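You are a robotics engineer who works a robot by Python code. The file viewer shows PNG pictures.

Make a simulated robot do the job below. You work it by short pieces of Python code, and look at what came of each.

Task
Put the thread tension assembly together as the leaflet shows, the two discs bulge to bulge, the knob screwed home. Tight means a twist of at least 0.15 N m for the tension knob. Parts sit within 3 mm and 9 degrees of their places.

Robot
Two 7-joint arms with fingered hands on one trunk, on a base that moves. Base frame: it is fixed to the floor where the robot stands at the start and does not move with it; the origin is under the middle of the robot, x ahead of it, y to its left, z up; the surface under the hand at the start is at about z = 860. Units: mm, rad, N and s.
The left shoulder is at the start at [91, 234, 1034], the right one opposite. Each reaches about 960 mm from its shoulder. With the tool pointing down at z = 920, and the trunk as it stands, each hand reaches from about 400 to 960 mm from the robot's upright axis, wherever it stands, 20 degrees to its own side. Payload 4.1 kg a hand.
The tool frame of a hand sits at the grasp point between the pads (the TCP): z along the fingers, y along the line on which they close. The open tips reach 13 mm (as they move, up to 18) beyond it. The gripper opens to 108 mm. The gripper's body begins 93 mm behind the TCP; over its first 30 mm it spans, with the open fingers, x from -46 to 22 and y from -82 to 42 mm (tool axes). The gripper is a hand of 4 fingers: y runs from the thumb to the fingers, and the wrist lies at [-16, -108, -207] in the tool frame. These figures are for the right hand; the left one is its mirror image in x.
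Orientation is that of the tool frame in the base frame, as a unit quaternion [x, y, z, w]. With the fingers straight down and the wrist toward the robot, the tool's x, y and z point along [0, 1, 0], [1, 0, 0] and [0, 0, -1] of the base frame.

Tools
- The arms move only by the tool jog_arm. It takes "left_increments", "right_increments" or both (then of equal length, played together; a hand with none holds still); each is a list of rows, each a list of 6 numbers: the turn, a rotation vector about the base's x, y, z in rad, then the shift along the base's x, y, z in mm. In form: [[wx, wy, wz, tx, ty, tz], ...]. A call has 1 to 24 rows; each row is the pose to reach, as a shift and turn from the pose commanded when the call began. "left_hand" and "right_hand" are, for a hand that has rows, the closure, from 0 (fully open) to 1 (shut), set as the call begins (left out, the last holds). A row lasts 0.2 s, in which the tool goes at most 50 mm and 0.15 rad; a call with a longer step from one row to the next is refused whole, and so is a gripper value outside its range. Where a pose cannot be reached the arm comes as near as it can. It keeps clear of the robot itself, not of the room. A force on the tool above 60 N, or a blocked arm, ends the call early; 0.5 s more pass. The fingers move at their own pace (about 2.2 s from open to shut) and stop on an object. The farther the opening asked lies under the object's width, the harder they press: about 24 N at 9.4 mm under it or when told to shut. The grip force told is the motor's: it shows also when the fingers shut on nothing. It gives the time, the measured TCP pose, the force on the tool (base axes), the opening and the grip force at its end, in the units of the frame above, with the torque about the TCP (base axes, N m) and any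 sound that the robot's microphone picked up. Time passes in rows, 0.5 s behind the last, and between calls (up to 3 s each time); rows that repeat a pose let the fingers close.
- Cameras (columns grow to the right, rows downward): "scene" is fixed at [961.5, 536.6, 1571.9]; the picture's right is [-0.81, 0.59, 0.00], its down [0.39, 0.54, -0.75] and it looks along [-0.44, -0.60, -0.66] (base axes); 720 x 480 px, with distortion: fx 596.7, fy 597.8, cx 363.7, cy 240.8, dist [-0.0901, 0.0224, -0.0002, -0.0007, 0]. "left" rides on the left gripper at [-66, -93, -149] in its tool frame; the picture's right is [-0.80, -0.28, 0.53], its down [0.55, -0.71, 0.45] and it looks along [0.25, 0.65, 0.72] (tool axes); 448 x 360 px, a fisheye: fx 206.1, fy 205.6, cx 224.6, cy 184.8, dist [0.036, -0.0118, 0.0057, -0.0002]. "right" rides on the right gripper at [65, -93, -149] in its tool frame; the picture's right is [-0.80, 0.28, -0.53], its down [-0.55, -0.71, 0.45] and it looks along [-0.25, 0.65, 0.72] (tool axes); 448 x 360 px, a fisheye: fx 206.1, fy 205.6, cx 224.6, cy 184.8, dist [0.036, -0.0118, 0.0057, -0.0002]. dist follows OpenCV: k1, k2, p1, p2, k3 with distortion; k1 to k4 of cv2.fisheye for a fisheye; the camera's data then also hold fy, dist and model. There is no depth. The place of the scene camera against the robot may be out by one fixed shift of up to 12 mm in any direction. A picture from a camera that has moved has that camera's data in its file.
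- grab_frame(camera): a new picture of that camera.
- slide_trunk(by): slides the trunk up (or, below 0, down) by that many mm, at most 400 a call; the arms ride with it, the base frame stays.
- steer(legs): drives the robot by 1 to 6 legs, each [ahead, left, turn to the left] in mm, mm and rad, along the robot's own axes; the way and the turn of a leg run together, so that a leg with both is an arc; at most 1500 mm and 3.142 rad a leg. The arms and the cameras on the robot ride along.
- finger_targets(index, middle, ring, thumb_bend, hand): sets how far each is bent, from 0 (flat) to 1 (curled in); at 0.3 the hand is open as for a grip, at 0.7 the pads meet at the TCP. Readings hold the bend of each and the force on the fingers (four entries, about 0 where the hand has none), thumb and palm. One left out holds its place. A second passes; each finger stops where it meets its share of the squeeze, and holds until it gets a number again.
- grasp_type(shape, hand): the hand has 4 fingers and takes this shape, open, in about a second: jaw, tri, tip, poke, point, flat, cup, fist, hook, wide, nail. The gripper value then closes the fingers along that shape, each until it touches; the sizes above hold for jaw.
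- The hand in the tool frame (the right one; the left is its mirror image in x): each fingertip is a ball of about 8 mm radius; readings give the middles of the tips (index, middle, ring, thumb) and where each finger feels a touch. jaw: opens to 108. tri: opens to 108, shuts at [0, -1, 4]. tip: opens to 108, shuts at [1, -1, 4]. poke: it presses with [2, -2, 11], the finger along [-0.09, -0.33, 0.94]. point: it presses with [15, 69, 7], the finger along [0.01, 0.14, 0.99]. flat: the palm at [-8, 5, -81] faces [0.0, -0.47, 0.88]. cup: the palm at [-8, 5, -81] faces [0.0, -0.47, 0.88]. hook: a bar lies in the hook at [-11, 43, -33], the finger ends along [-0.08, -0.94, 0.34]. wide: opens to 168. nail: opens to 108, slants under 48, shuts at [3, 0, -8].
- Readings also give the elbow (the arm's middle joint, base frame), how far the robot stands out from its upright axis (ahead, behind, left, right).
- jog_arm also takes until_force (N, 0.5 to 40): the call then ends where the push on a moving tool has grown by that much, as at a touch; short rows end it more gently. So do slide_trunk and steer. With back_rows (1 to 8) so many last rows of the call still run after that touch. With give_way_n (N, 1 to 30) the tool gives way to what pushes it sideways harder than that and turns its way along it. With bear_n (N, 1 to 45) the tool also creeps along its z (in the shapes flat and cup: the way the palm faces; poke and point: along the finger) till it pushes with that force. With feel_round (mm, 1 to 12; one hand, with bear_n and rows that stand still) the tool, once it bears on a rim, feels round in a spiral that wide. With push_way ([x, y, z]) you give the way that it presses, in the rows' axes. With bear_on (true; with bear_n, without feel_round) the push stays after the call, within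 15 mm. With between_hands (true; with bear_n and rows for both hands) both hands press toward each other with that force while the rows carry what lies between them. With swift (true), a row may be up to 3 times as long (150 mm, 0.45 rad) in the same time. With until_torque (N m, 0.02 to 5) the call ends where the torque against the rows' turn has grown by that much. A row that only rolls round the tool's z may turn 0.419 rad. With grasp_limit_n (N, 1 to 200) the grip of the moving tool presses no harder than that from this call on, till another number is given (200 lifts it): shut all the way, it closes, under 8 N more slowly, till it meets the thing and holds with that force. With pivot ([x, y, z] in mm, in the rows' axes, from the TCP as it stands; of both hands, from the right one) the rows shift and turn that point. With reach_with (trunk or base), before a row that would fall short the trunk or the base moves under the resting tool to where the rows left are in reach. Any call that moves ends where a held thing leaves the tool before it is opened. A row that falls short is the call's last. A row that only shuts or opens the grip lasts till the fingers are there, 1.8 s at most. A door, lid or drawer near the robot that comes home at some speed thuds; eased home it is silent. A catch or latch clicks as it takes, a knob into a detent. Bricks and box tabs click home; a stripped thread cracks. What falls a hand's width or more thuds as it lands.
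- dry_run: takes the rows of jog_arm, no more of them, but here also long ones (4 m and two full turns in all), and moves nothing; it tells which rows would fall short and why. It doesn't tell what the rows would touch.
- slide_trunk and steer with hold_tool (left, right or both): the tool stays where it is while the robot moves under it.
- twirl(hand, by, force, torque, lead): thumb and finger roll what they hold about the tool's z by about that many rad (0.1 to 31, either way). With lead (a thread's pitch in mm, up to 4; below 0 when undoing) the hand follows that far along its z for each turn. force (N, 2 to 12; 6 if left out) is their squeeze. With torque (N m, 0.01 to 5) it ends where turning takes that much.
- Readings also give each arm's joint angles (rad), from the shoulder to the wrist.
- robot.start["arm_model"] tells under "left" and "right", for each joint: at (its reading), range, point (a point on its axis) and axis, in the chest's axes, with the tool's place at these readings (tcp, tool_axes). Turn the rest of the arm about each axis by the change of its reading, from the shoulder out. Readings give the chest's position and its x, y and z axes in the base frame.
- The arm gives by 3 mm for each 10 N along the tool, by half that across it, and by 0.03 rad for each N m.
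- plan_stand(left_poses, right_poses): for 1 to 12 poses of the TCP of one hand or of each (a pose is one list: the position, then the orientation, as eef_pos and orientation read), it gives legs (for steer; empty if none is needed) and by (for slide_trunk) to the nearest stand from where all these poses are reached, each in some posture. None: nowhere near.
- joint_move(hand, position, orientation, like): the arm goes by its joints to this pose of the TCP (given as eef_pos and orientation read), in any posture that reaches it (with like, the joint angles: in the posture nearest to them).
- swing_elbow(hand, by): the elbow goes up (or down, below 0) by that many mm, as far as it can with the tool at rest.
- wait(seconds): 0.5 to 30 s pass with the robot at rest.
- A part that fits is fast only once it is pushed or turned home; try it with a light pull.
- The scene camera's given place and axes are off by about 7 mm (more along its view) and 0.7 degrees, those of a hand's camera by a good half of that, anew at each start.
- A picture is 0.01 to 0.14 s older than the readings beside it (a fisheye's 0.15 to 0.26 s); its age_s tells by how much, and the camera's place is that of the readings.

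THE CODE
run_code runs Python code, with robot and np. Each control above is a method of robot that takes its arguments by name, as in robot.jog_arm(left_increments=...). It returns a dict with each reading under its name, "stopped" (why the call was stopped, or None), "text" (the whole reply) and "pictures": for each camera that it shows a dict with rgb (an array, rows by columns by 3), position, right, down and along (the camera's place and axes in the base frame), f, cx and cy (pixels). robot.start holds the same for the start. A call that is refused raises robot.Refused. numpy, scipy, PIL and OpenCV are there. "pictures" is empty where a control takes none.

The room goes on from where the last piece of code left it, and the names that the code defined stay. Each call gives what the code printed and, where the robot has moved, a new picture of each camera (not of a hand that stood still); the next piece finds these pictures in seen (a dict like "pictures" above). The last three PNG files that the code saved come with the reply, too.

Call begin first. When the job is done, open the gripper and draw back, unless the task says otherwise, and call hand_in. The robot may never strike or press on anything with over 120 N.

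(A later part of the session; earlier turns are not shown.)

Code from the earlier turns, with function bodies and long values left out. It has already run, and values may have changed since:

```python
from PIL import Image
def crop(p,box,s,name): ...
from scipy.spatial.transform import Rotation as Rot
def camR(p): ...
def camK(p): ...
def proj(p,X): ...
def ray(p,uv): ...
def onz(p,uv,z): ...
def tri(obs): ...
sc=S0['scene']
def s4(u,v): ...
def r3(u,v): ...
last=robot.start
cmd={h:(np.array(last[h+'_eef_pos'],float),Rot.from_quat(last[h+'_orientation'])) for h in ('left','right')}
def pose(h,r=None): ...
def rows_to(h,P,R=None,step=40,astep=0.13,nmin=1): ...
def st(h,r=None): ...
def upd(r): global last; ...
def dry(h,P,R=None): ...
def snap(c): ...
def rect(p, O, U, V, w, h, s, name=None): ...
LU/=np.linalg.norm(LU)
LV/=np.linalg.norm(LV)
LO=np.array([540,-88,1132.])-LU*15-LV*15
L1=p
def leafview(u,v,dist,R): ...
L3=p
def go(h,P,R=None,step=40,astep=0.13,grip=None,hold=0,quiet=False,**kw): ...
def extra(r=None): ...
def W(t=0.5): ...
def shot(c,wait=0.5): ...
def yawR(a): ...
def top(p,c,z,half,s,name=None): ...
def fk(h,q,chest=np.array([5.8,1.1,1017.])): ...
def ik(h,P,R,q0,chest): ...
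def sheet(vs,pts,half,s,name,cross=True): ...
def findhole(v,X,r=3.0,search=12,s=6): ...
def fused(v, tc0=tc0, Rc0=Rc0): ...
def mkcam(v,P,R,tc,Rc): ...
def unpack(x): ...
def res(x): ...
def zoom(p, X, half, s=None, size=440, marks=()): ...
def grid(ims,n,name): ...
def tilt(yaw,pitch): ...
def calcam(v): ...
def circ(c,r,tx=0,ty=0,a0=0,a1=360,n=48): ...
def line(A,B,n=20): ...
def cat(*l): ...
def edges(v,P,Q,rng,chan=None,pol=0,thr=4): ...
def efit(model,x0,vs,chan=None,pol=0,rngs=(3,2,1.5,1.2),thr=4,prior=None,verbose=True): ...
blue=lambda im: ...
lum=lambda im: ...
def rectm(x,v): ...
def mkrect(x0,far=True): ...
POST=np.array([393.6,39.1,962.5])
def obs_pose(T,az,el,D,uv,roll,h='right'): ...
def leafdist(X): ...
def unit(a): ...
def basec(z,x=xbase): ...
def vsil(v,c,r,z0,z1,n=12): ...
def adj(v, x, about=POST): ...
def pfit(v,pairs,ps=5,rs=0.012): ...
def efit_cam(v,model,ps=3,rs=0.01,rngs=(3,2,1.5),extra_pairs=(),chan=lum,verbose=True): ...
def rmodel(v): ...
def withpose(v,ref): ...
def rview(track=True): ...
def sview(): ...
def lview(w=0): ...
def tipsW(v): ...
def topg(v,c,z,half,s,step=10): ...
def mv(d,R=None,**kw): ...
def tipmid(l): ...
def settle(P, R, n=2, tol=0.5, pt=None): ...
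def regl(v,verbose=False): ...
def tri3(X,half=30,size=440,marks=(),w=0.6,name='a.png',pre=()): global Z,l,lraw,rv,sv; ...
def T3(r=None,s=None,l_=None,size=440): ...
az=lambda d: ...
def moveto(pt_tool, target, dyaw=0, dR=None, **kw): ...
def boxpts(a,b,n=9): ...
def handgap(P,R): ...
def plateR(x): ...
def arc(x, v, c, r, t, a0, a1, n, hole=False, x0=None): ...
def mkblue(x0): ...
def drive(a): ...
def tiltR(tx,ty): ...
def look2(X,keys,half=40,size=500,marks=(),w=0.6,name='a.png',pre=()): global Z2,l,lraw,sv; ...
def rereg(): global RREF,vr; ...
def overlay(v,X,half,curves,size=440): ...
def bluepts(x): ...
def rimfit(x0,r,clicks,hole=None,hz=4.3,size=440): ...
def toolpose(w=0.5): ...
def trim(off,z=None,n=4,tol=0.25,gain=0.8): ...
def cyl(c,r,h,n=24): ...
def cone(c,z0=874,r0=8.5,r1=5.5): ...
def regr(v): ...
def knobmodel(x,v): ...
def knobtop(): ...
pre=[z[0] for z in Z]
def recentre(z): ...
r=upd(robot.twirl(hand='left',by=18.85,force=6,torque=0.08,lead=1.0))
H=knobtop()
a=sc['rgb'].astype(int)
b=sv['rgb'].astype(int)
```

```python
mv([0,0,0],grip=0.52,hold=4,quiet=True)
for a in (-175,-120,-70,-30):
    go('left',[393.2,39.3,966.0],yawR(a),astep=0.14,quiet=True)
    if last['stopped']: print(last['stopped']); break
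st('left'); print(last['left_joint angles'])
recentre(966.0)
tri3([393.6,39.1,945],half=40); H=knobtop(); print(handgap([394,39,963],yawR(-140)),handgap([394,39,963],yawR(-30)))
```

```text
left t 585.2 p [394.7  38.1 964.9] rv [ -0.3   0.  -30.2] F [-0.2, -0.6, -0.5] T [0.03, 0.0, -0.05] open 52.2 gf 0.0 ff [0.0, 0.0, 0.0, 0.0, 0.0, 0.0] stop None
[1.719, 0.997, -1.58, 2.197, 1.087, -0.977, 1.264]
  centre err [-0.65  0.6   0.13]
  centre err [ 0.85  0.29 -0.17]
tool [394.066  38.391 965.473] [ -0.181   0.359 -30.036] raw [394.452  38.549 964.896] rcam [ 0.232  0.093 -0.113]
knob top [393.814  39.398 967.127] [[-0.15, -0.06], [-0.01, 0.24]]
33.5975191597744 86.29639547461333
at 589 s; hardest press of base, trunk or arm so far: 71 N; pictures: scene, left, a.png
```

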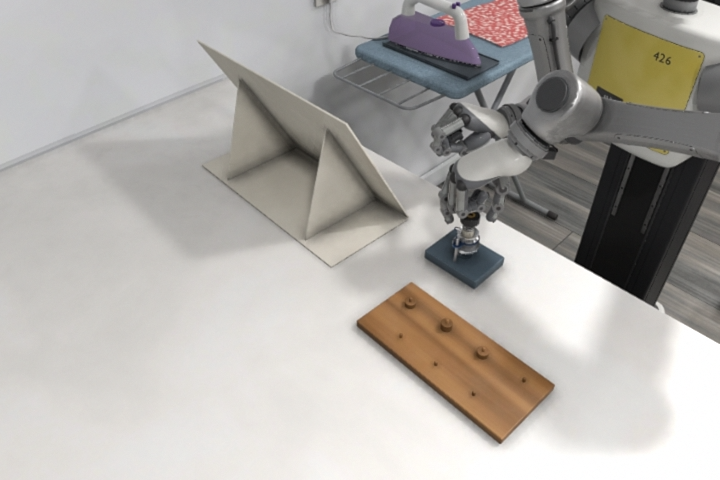

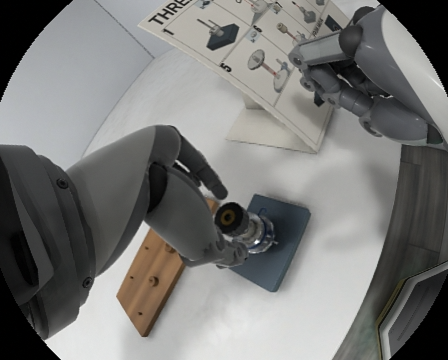

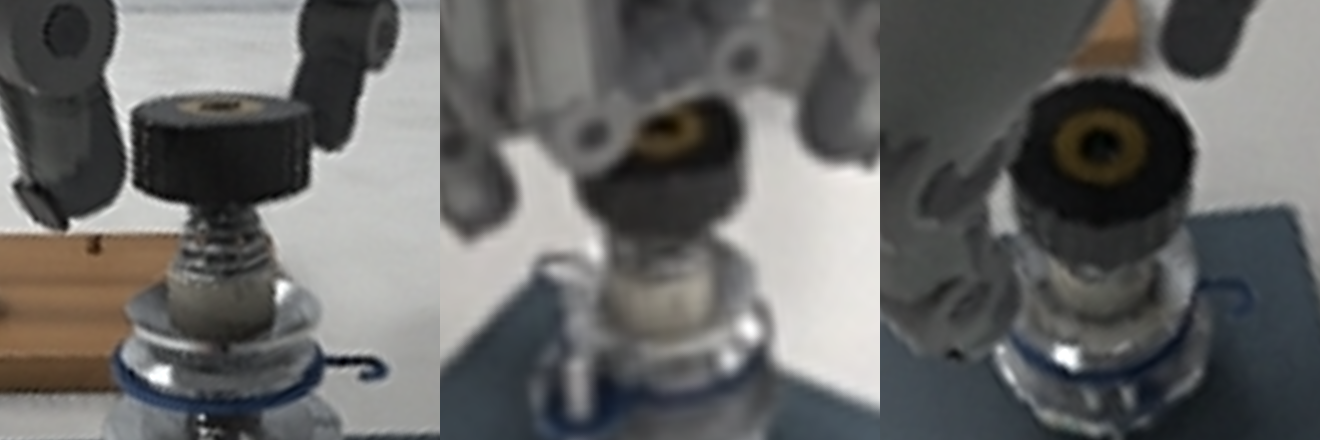

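```python
ztop=966.6; turned=0
def yawnow(): 
    v=pose('left')[1].apply([0,1,0]); return np.degrees(np.arctan2(v[1],v[0]))
def tq(n=4):
    T=[];F=[]
    for i in range(n): W(0.5); T.append(last['left_torque']); F.append(last['left_force'])
    return np.mean(T,0),np.mean(F,0)
def stroke(limit,a0=-30,a1=-130,grip=14,astep=0.1,release=True):
    global ztop,turned
    go('left',[393.6,39.1,ztop-3.3]+coff,yawR(a0),astep=0.14,grip=0.6,quiet=True)
    mv([0,0,0],grip=1.0,hold=6,grasp_limit_n=grip,quiet=True)
    y0=yawnow(); f0=last['left_force']; op=last['left_opening']
    go('left',cmd['left'][0]-[0,0,(a0-a1)/360],yawR(a1),astep=astep,until_torque=limit,quiet=True); stp=last['stopped']
    T,F=tq(2); d=y0-yawnow(); turned+=d; ztop-=d/360
    print('stroke %.0f total %.0f ztop %.2f'%(d,turned,ztop),'open',op,'F0',f0,'T',T,'F',F,'p',pose('left')[0],stp); 
    ex=[x for x in last['text'].split('\n') if 'sound' in x or 'heard' in x]
    if ex: print(ex)
    if release and not stp: mv([0,0,0],grip=0.6,hold=4,quiet=True)
    return stp
coff=np.array([0.2,0.2,0.5])
for i in range(4):
    if stroke(0.1): break
tri3([393.6,39.1,945],half=40); H=knobtop()
```

```text
stroke 100 total 100 ztop 966.32 open 25.3 F0 [-0.8, 1.5, -0.5] T [-0.015  0.015 -0.02 ] F [-4.35  0.75  0.1 ] p [394.   38.5 962.7] None
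stroke 100 total 200 ztop 966.04 open 26.5 F0 [0.8, 1.6, 0.9] T [-0.02  0.03  0.03] F [-2.65 -0.55 -0.7 ] p [394.   37.2 961.7] None
stroke 100 total 300 ztop 965.77 open 25.1 F0 [-0.8, 2.1, -0.4] T [-0.015  0.03   0.085] F [-3.25  0.7   0.3 ] p [393.6  38.2 962.4] None
stroke 48 total 348 ztop 965.63 open 26.0 F0 [0.0, -1.3, -0.4] T [-0.025 -0.01   0.04 ] F [-0.9   0.95  0.7 ] p [395.3  37.5 963.1] stopped in row 10 (left hand): the torque grew by the amount asked; the commanded pose is now the measured one
tool [394.271  37.581 962.734] [  0.026  -0.026 -77.929] raw [394.897  37.34  962.996] rcam [ 0.219  0.114 -0.143]
knob top [394.074  39.08  965.815] [[-0.08, -0.06], [0.08, 0.13]]
at 636 s; hardest press of base, trunk or arm so far: 71 N; pictures: scene, left, a.png
```

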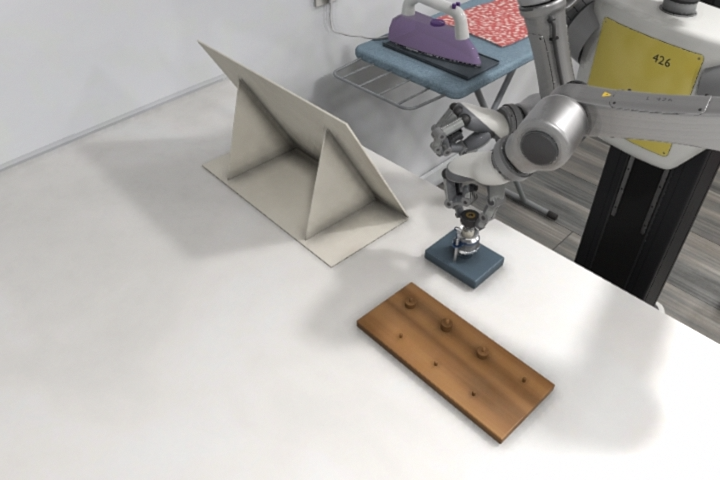

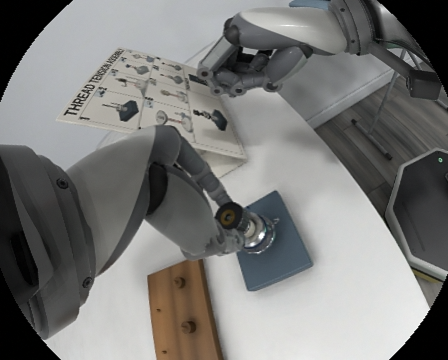

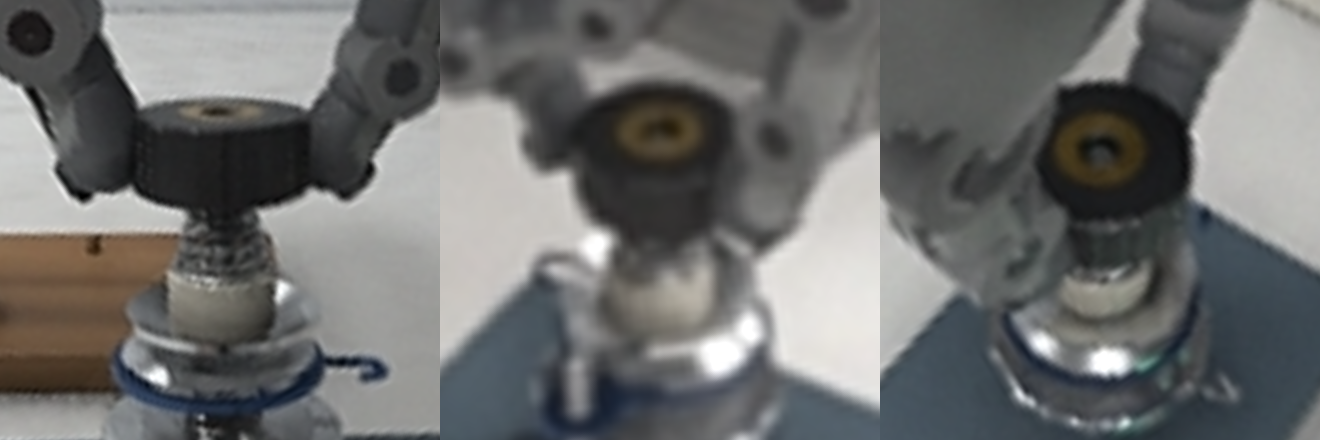

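```python
mv([0,0,0],grip=1.0,hold=3,grasp_limit_n=20)
def creep(target,dstep=5,amin=-132):
    while yawnow()-dstep>amin:
        mv([0,0,-dstep/360],Rot.from_euler('z',-dstep,degrees=True)*cmd['left'][1],hold=1,quiet=True)
        ex=[x for x in last['text'].split('\n') if not x.startswith(('left','right','time','trunk','robot x','stands','chest','hardest','stops so'))]
        T,F=tq(4); print('yaw %.1f'%yawnow(),'T',T,'F',F,last['left_opening'],last['left_finger forces'],ex)
        if T[2]>=target: return True
    return False
print(creep(0.21))
tri3([393.6,39.1,930],half=60); H=knobtop()
```

```text
left t 637.5 p [397.6  39.8 963. ] rv [  0.   -0.2 -77.7] F [5.7, 1.1, -0.1] T [-0.04, -0.08, 0.12] open 25.4 gf 20.3 ff [16.5, 0.1, 0.0, 0.0, 17.9, 0.0] stop None
yaw -82.7 T [-0.03  -0.015 -0.013] F [ 1.775  1.875 -0.5  ] 23.6 [19.0, 0.0, 0.0, 0.0, 20.7, 0.1] []
yaw -87.6 T [-0.045 -0.005  0.065] F [ 0.425  2.7   -0.   ] 23.6 [18.0, 0.0, 0.0, 0.0, 20.4, 0.0] []
yaw -92.6 T [-0.048 -0.005  0.113] F [-1.55   2.075 -0.05 ] 23.6 [17.9, 0.0, 0.0, 0.1, 20.1, 0.1] []
yaw -97.8 T [-0.053  0.003  0.057] F [-1.875  1.725  0.325] 23.5 [18.4, 0.0, 0.1, 0.0, 20.0, 0.0] []
yaw -102.4 T [-0.05   0.01   0.133] F [-2.025  0.325 -0.25 ] 23.3 [18.9, 0.0, 0.0, 0.0, 19.1, 0.0] []
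yaw -107.7 T [-0.028  0.005  0.102] F [0.675 1.125 0.275] 24.1 [19.0, 0.0, 0.1, 0.0, 20.1, 0.0] []
yaw -112.7 T [-0.007  0.005  0.085] F [-0.9    2.125  0.45 ] 23.5 [17.9, 0.0, 0.0, 0.0, 19.3, 0.0] []
yaw -117.4 T [-0.055  0.037  0.128] F [-2.075  2.45   0.25 ] 23.2 [18.5, 0.0, 0.0, 0.0, 19.7, 0.0] []
yaw -122.7 T [-0.02   0.03   0.133] F [-0.525  3.225 -0.075] 23.1 [18.0, 0.0, 0.1, 0.0, 19.9, 0.0] []
yaw -127.4 T [-0.035  0.013  0.1  ] F [-0.125  2.15   0.075] 24.0 [18.0, 0.0, 0.0, 0.0, 19.7, 0.0] []
False
tool [393.897  39.286 962.507] [   0.161   -0.159 -127.461] raw [393.863  38.864 961.94 ] rcam [ 0.19   0.151 -0.155]
knob top [392.012  37.812 963.538] [[-0.1, -0.1], [0.21, 0.09]]
at 668 s; hardest press of base, trunk or arm so far: 71 N; pictures: scene, left, a.png
```

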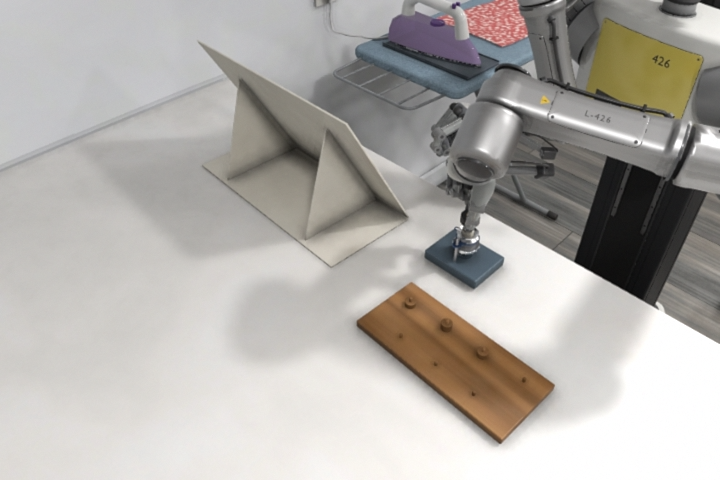

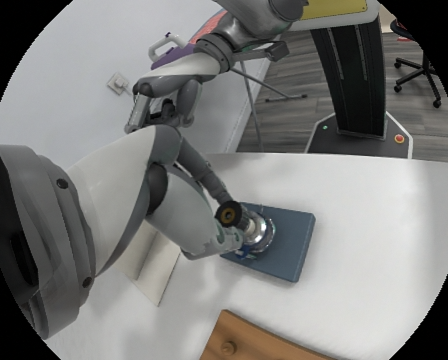

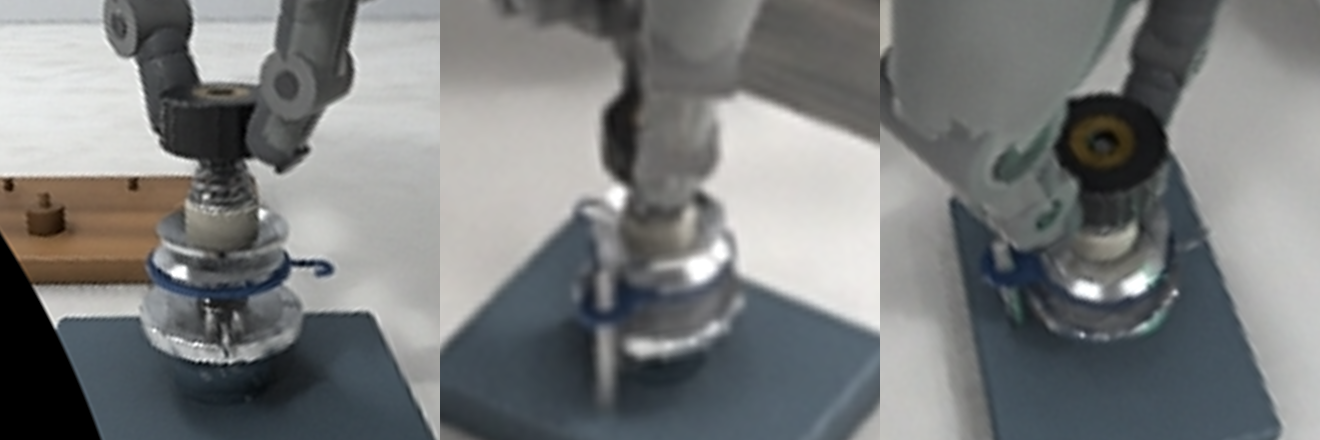

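```python
turned+=50; ztop-=50/360
def knobz():
    out=[]
    for i in range(2):
        v=regr(rview())
        a=az(v['position']-POST)
        m=lambda x,v: cat(circ([x[0]*0+393.6,x[1],x[2]],15.15,0,0,a+145,a+215,20),circ([393.6,x[1],x[2]-13.7],15.15,0,0,a-65,a-35,10),circ([393.6,x[1],x[2]-13.7],15.15,0,0,a+35,a+65,10))
        x=efit(m,[0,39.1,ztop-.2],[v],chan=lum,rngs=(2,1.2,1.2),prior=[1,.3,5],verbose=False)
        z_=efit(lambda x,v:circ([393.6,39.1,x[0]],20.3,0,0,a-50,a+50,20),[917],[v],chan=blue,rngs=(2,1.2),verbose=False)
        out.append([x[2],z_[0]])
    print('knob z, plate edge z',np.mean(out,0))
mv([0,0,0],grip=0.6,hold=4,quiet=True)
go('left',[393.6,39.1,ztop-3.3]+coff,yawR(-80),quiet=True); W(); knobz()
for i in range(2):
    s_=stroke(0.26,grip=20,astep=0.075)
    if s_: break
    go('left',[393.6,39.1,ztop-3.3]+coff,yawR(-80),quiet=True); W(); knobz()
tri3([393.6,39.1,930],half=60)
```

```text
knob z, plate edge z [964.67  916.144]
stroke 59 total 457 ztop 965.33 open 23.0 F0 [-0.1, 1.3, -0.2] T [-0.02   0.015  0.15 ] F [-0.5  -0.45  0.2 ] p [392.1  39.9 962.7] stopped in row 16 (left hand): the torque grew by the amount asked; the commanded pose is now the measured one
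tool [392.554  40.014 962.34 ] [  0.085  -0.399 -89.342] raw [392.388  39.729 962.107] rcam [ 0.157  0.038 -0.095]
at 684 s; hardest press of base, trunk or arm so far: 71 N; pictures: scene, left, a.png
```

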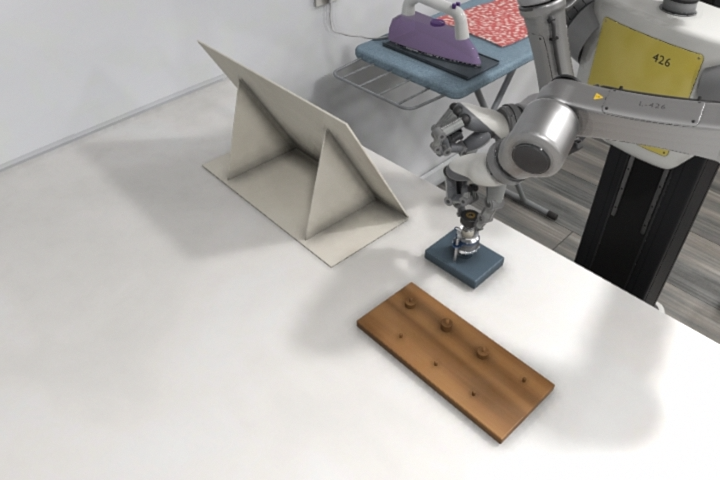

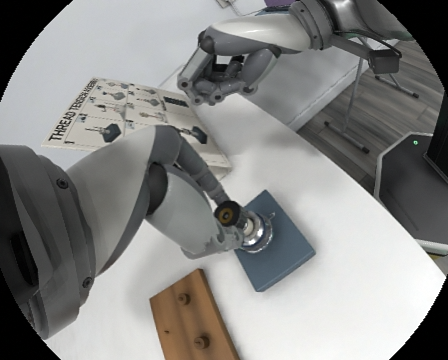

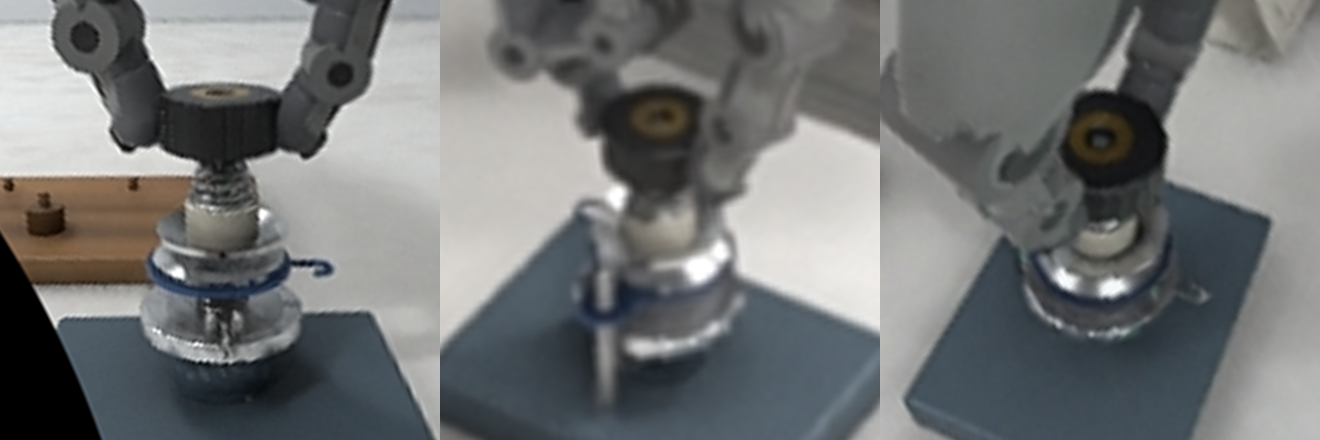

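```python
y0=yawnow()
def creep(target,dstep=4,amin=-132):
    while yawnow()-dstep>amin:
        mv([0,0,-dstep/360],Rot.from_euler('z',-dstep,degrees=True)*cmd['left'][1],quiet=True); t0=last['left_torque'][2]
        ex=[x for x in last['text'].split('\n') if not x.startswith(('left','right','time','trunk','robot x','stands','chest','hardest','stops so'))]
        T,F=tq(4); print('yaw %.1f'%yawnow(),'first',t0,'T',T,'F',F,last['left_opening'],last['left_finger forces'],ex)
        if T[2]>=target or ex: return True
    return False
print(creep(0.21)); d=y0-yawnow(); turned+=d; ztop-=d/360
tri3([393.6,39.1,930],half=60)
```

```text
yaw -93.0 first 0.34 T [-0.025 -0.007  0.4  ] F [-0.55   2.325  0.15 ] 23.8 [20.3, 0.0, 0.0, 0.0, 21.8, 0.0] []
True
tool [392.677  39.89  962.449] [  0.177  -0.539 -93.054] raw [392.384  39.786 962.445] rcam [ 1.539 -0.801 -0.957]
at 687 s; hardest press of base, trunk or arm so far: 71 N; pictures: scene, left, a.png
```

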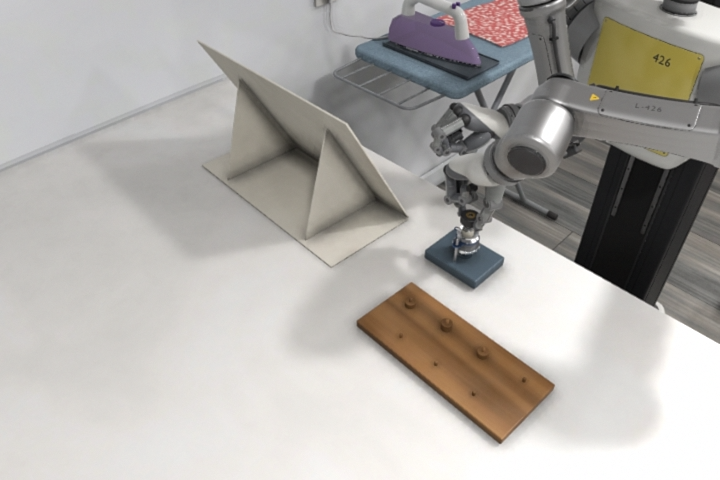

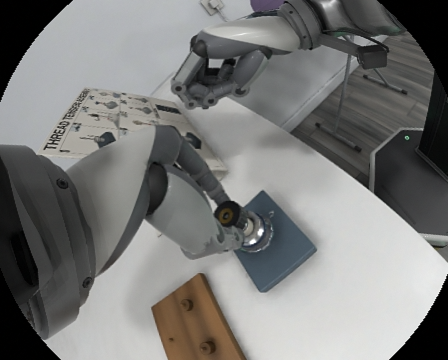

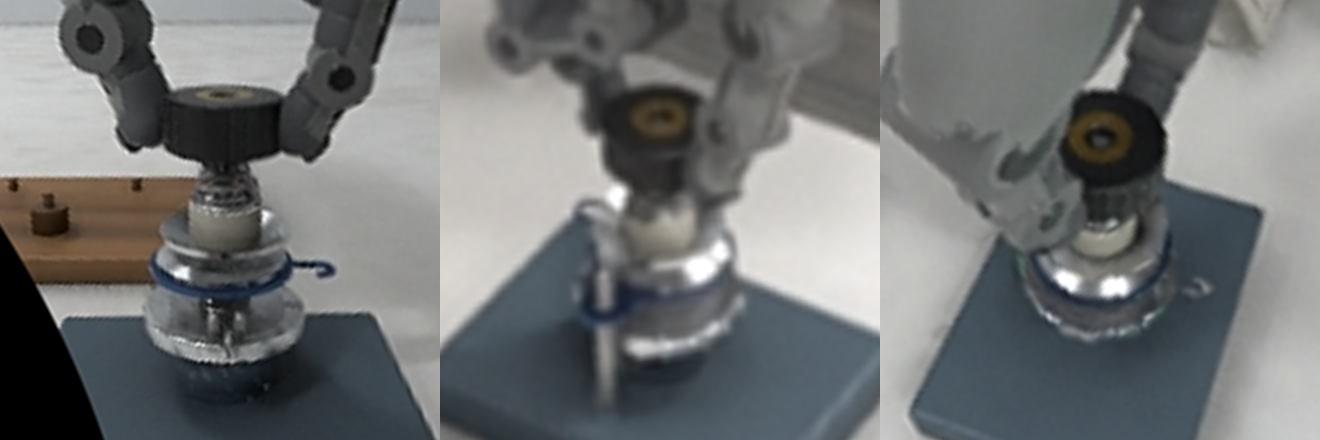

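```python
mv([0,0,0],grip=0.55,hold=6); extra()
mv([0,0,55],step=10,quiet=True)
go('left',[440,150,1040],yawR(-50),step=25,hold=1)
W(1.0); knobz()
rv=regr(rview()); sv=sview(); l=lview(0.5)
grid([zoom(v,[393.6,39.1,925],55,size=460)[0] for v in (rv,sv,l)],3,'a.png')
ims=[rect(L1,LO+LU*85+LV*222,LU,LV,80,85,6), rect(L3,LO+LU*285+LV*222,LU,LV,80,85,6)]
grid(ims,2,'b.png')
```

```text
left t 689.6 p [391.8  40.  963.1] rv [  0.1  -0.5 -93.8] F [0.9, 0.4, 0.4] T [-0.02, 0.01, -0.02] open 48.3 gf 0.0 ff [0.0, 0.0, 0.1, 0.0, 0.0, 0.1] stop None
left joints allow a turn about the tool's z of: [2.618, -0.524]
hardest press of base, trunk or arm so far: 71 N
stops so far: 1
left t 693.0 p [ 441.6  150.  1040.7] rv [ -0.2   0.  -50.4] F [0.5, 0.5, -0.4] T [0.01, 0.0, -0.01] open 48.3 gf 0.0 ff [0.0, 0.0, 0.0, 0.0, 0.0, 0.0] stop None
knob z, plate edge z [964.468 916.131]
at 694 s; hardest press of base, trunk or arm so far: 71 N; pictures: scene, left, a.png, b.png
```

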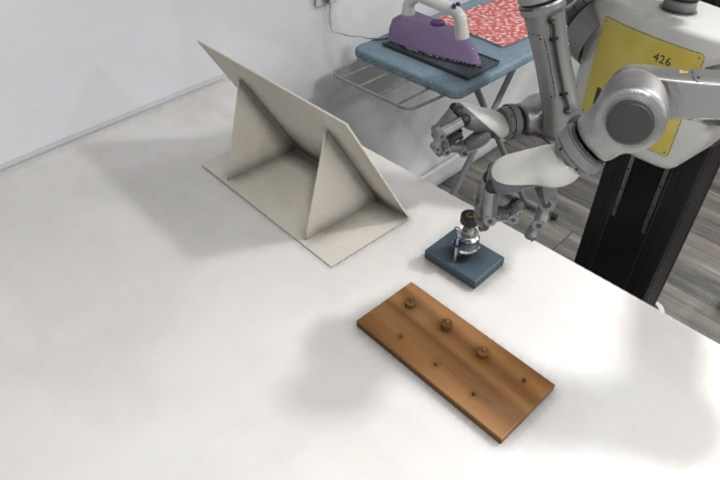

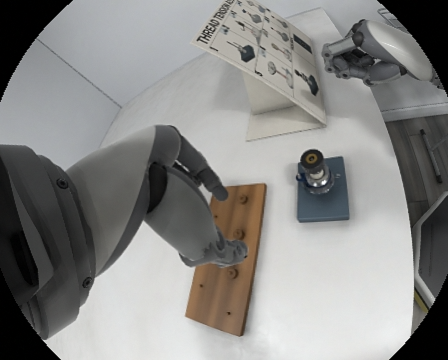

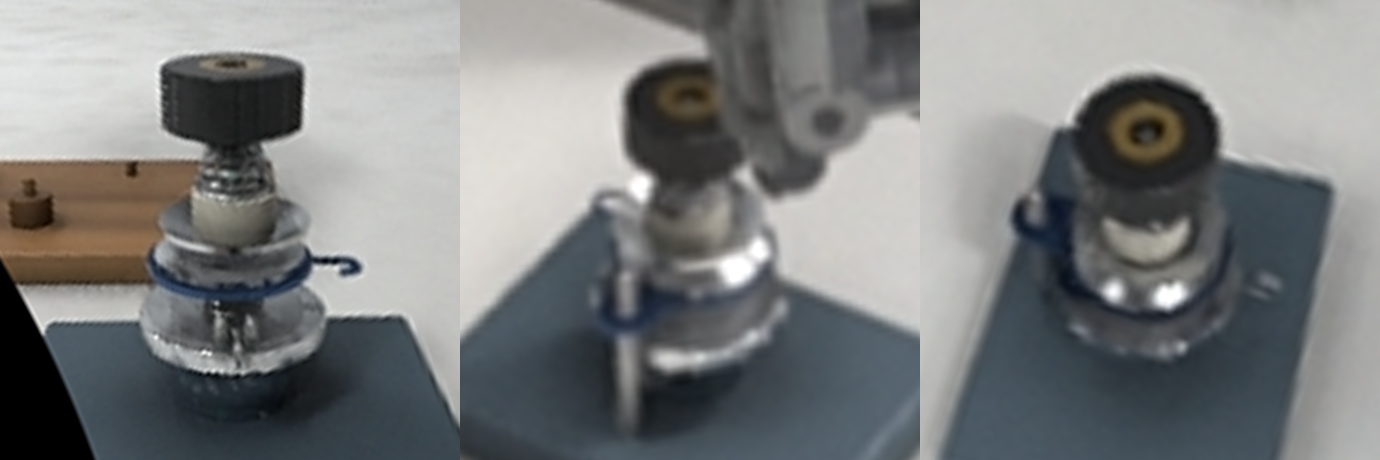

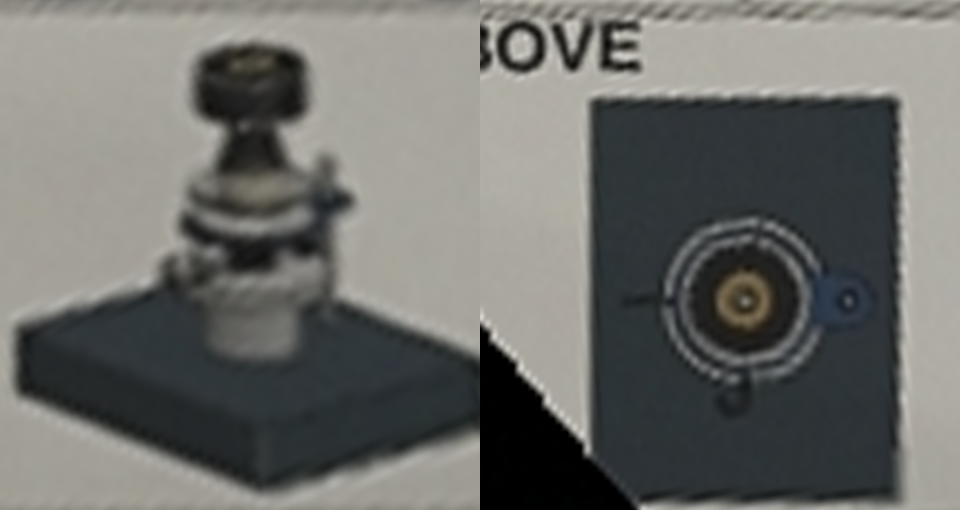

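```python
im1=zoom(rv,[378,36.5,909],22,size=500)[0]
go('left',[400,300,1100],yawR(-30),step=30,quiet=True)
upd(robot.grasp_type(shape='jaw',hand='left'))
go('left',cmd['left'][0],grip=0.0,hold=2,grasp_limit_n=200)
go('right',cmd['right'][0]+[0,-20,150],step=25,hold=1); print(last['right_elbow'],last['right_joint angles'])
upd(robot.grasp_type(shape='jaw',hand='right')); W(1.0); st('left'); st('right'); extra()
sv=sview()
grid([im1,zoom(sv,[393.6,39.1,915],70,size=500,marks=basec(879.5))[0]],2,'a.png')
```

```text
left t 697.7 p [ 402.6  300.5 1098.4] rv [  0.1   0.1 -30.7] F [0.7, -0.3, -0.8] T [0.0, 0.02, -0.01] open 105.2 gf 0.1 ff [0.0, 0.1, 0.0, 0.0, 0.0, 0.1] stop None
right t 699.9 p [ 359.  -121.6 1135.2] rv [ -7.5 -52.9 -16. ] F [-0.2, 0.7, 0.6] T [0.01, 0.02, 0.01] open 0.0 gf 0.0 ff [0.0, 0.0, 0.0, 0.1, 0.0, 0.0] stop None
[70.1, -225.8, 1462.5] [2.642, 0.616, -2.183, 2.309, -2.206, 1.593, -0.623]
left t 701.8 p [ 402.6  300.5 1098.4] rv [  0.1   0.1 -30.7] F [-0.1, 0.1, -0.1] T [0.02, 0.0, -0.01] open 105.2 gf 0.0 ff [0.0, 0.1, 0.1, 0.0, 0.0, 0.0] stop None
right t 701.8 p [ 359.1 -121.7 1135. ] rv [ -7.5 -52.9 -16. ] F [-1.1, -0.2, 0.7] T [0.01, 0.01, 0.03] open 104.7 gf 0.0 ff [0.0, 0.0, 0.0, 0.0, 0.0, 0.0] stop None
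hardest press of base, trunk or arm so far: 71 N
stops so far: 1
at 702 s; hardest press of base, trunk or arm so far: 71 N; pictures: scene, right, left, a.png
```

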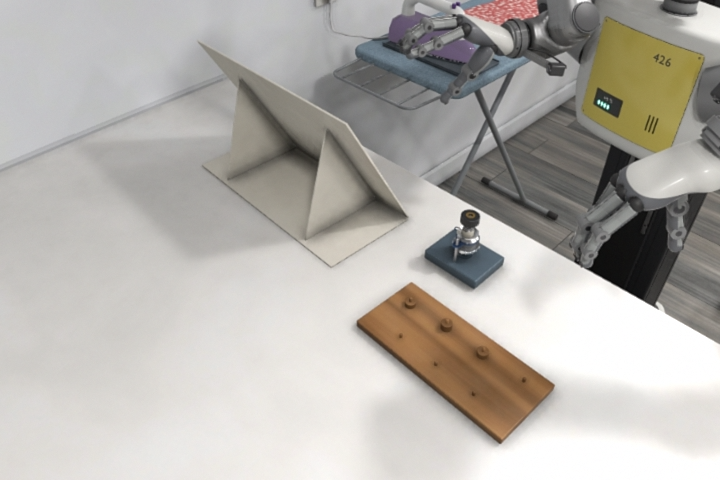

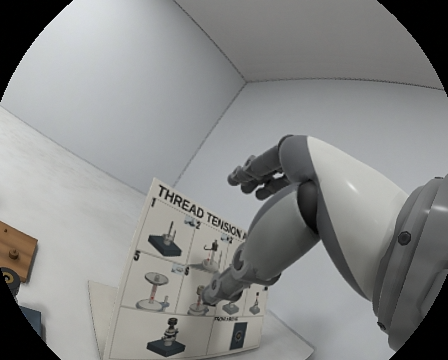

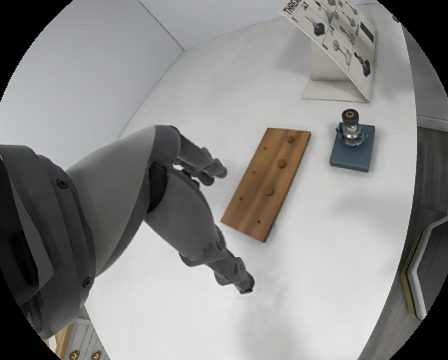

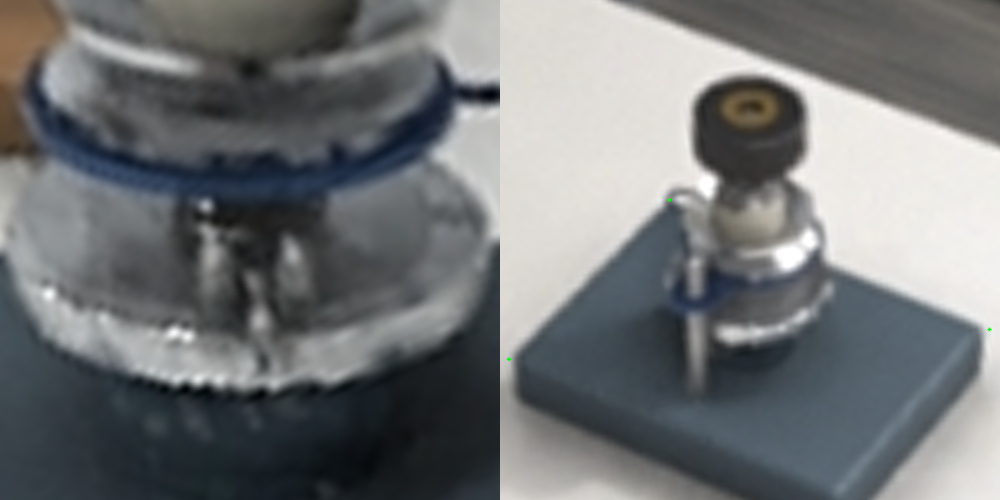

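Request:
hand_in()

```text
Handed in.
```

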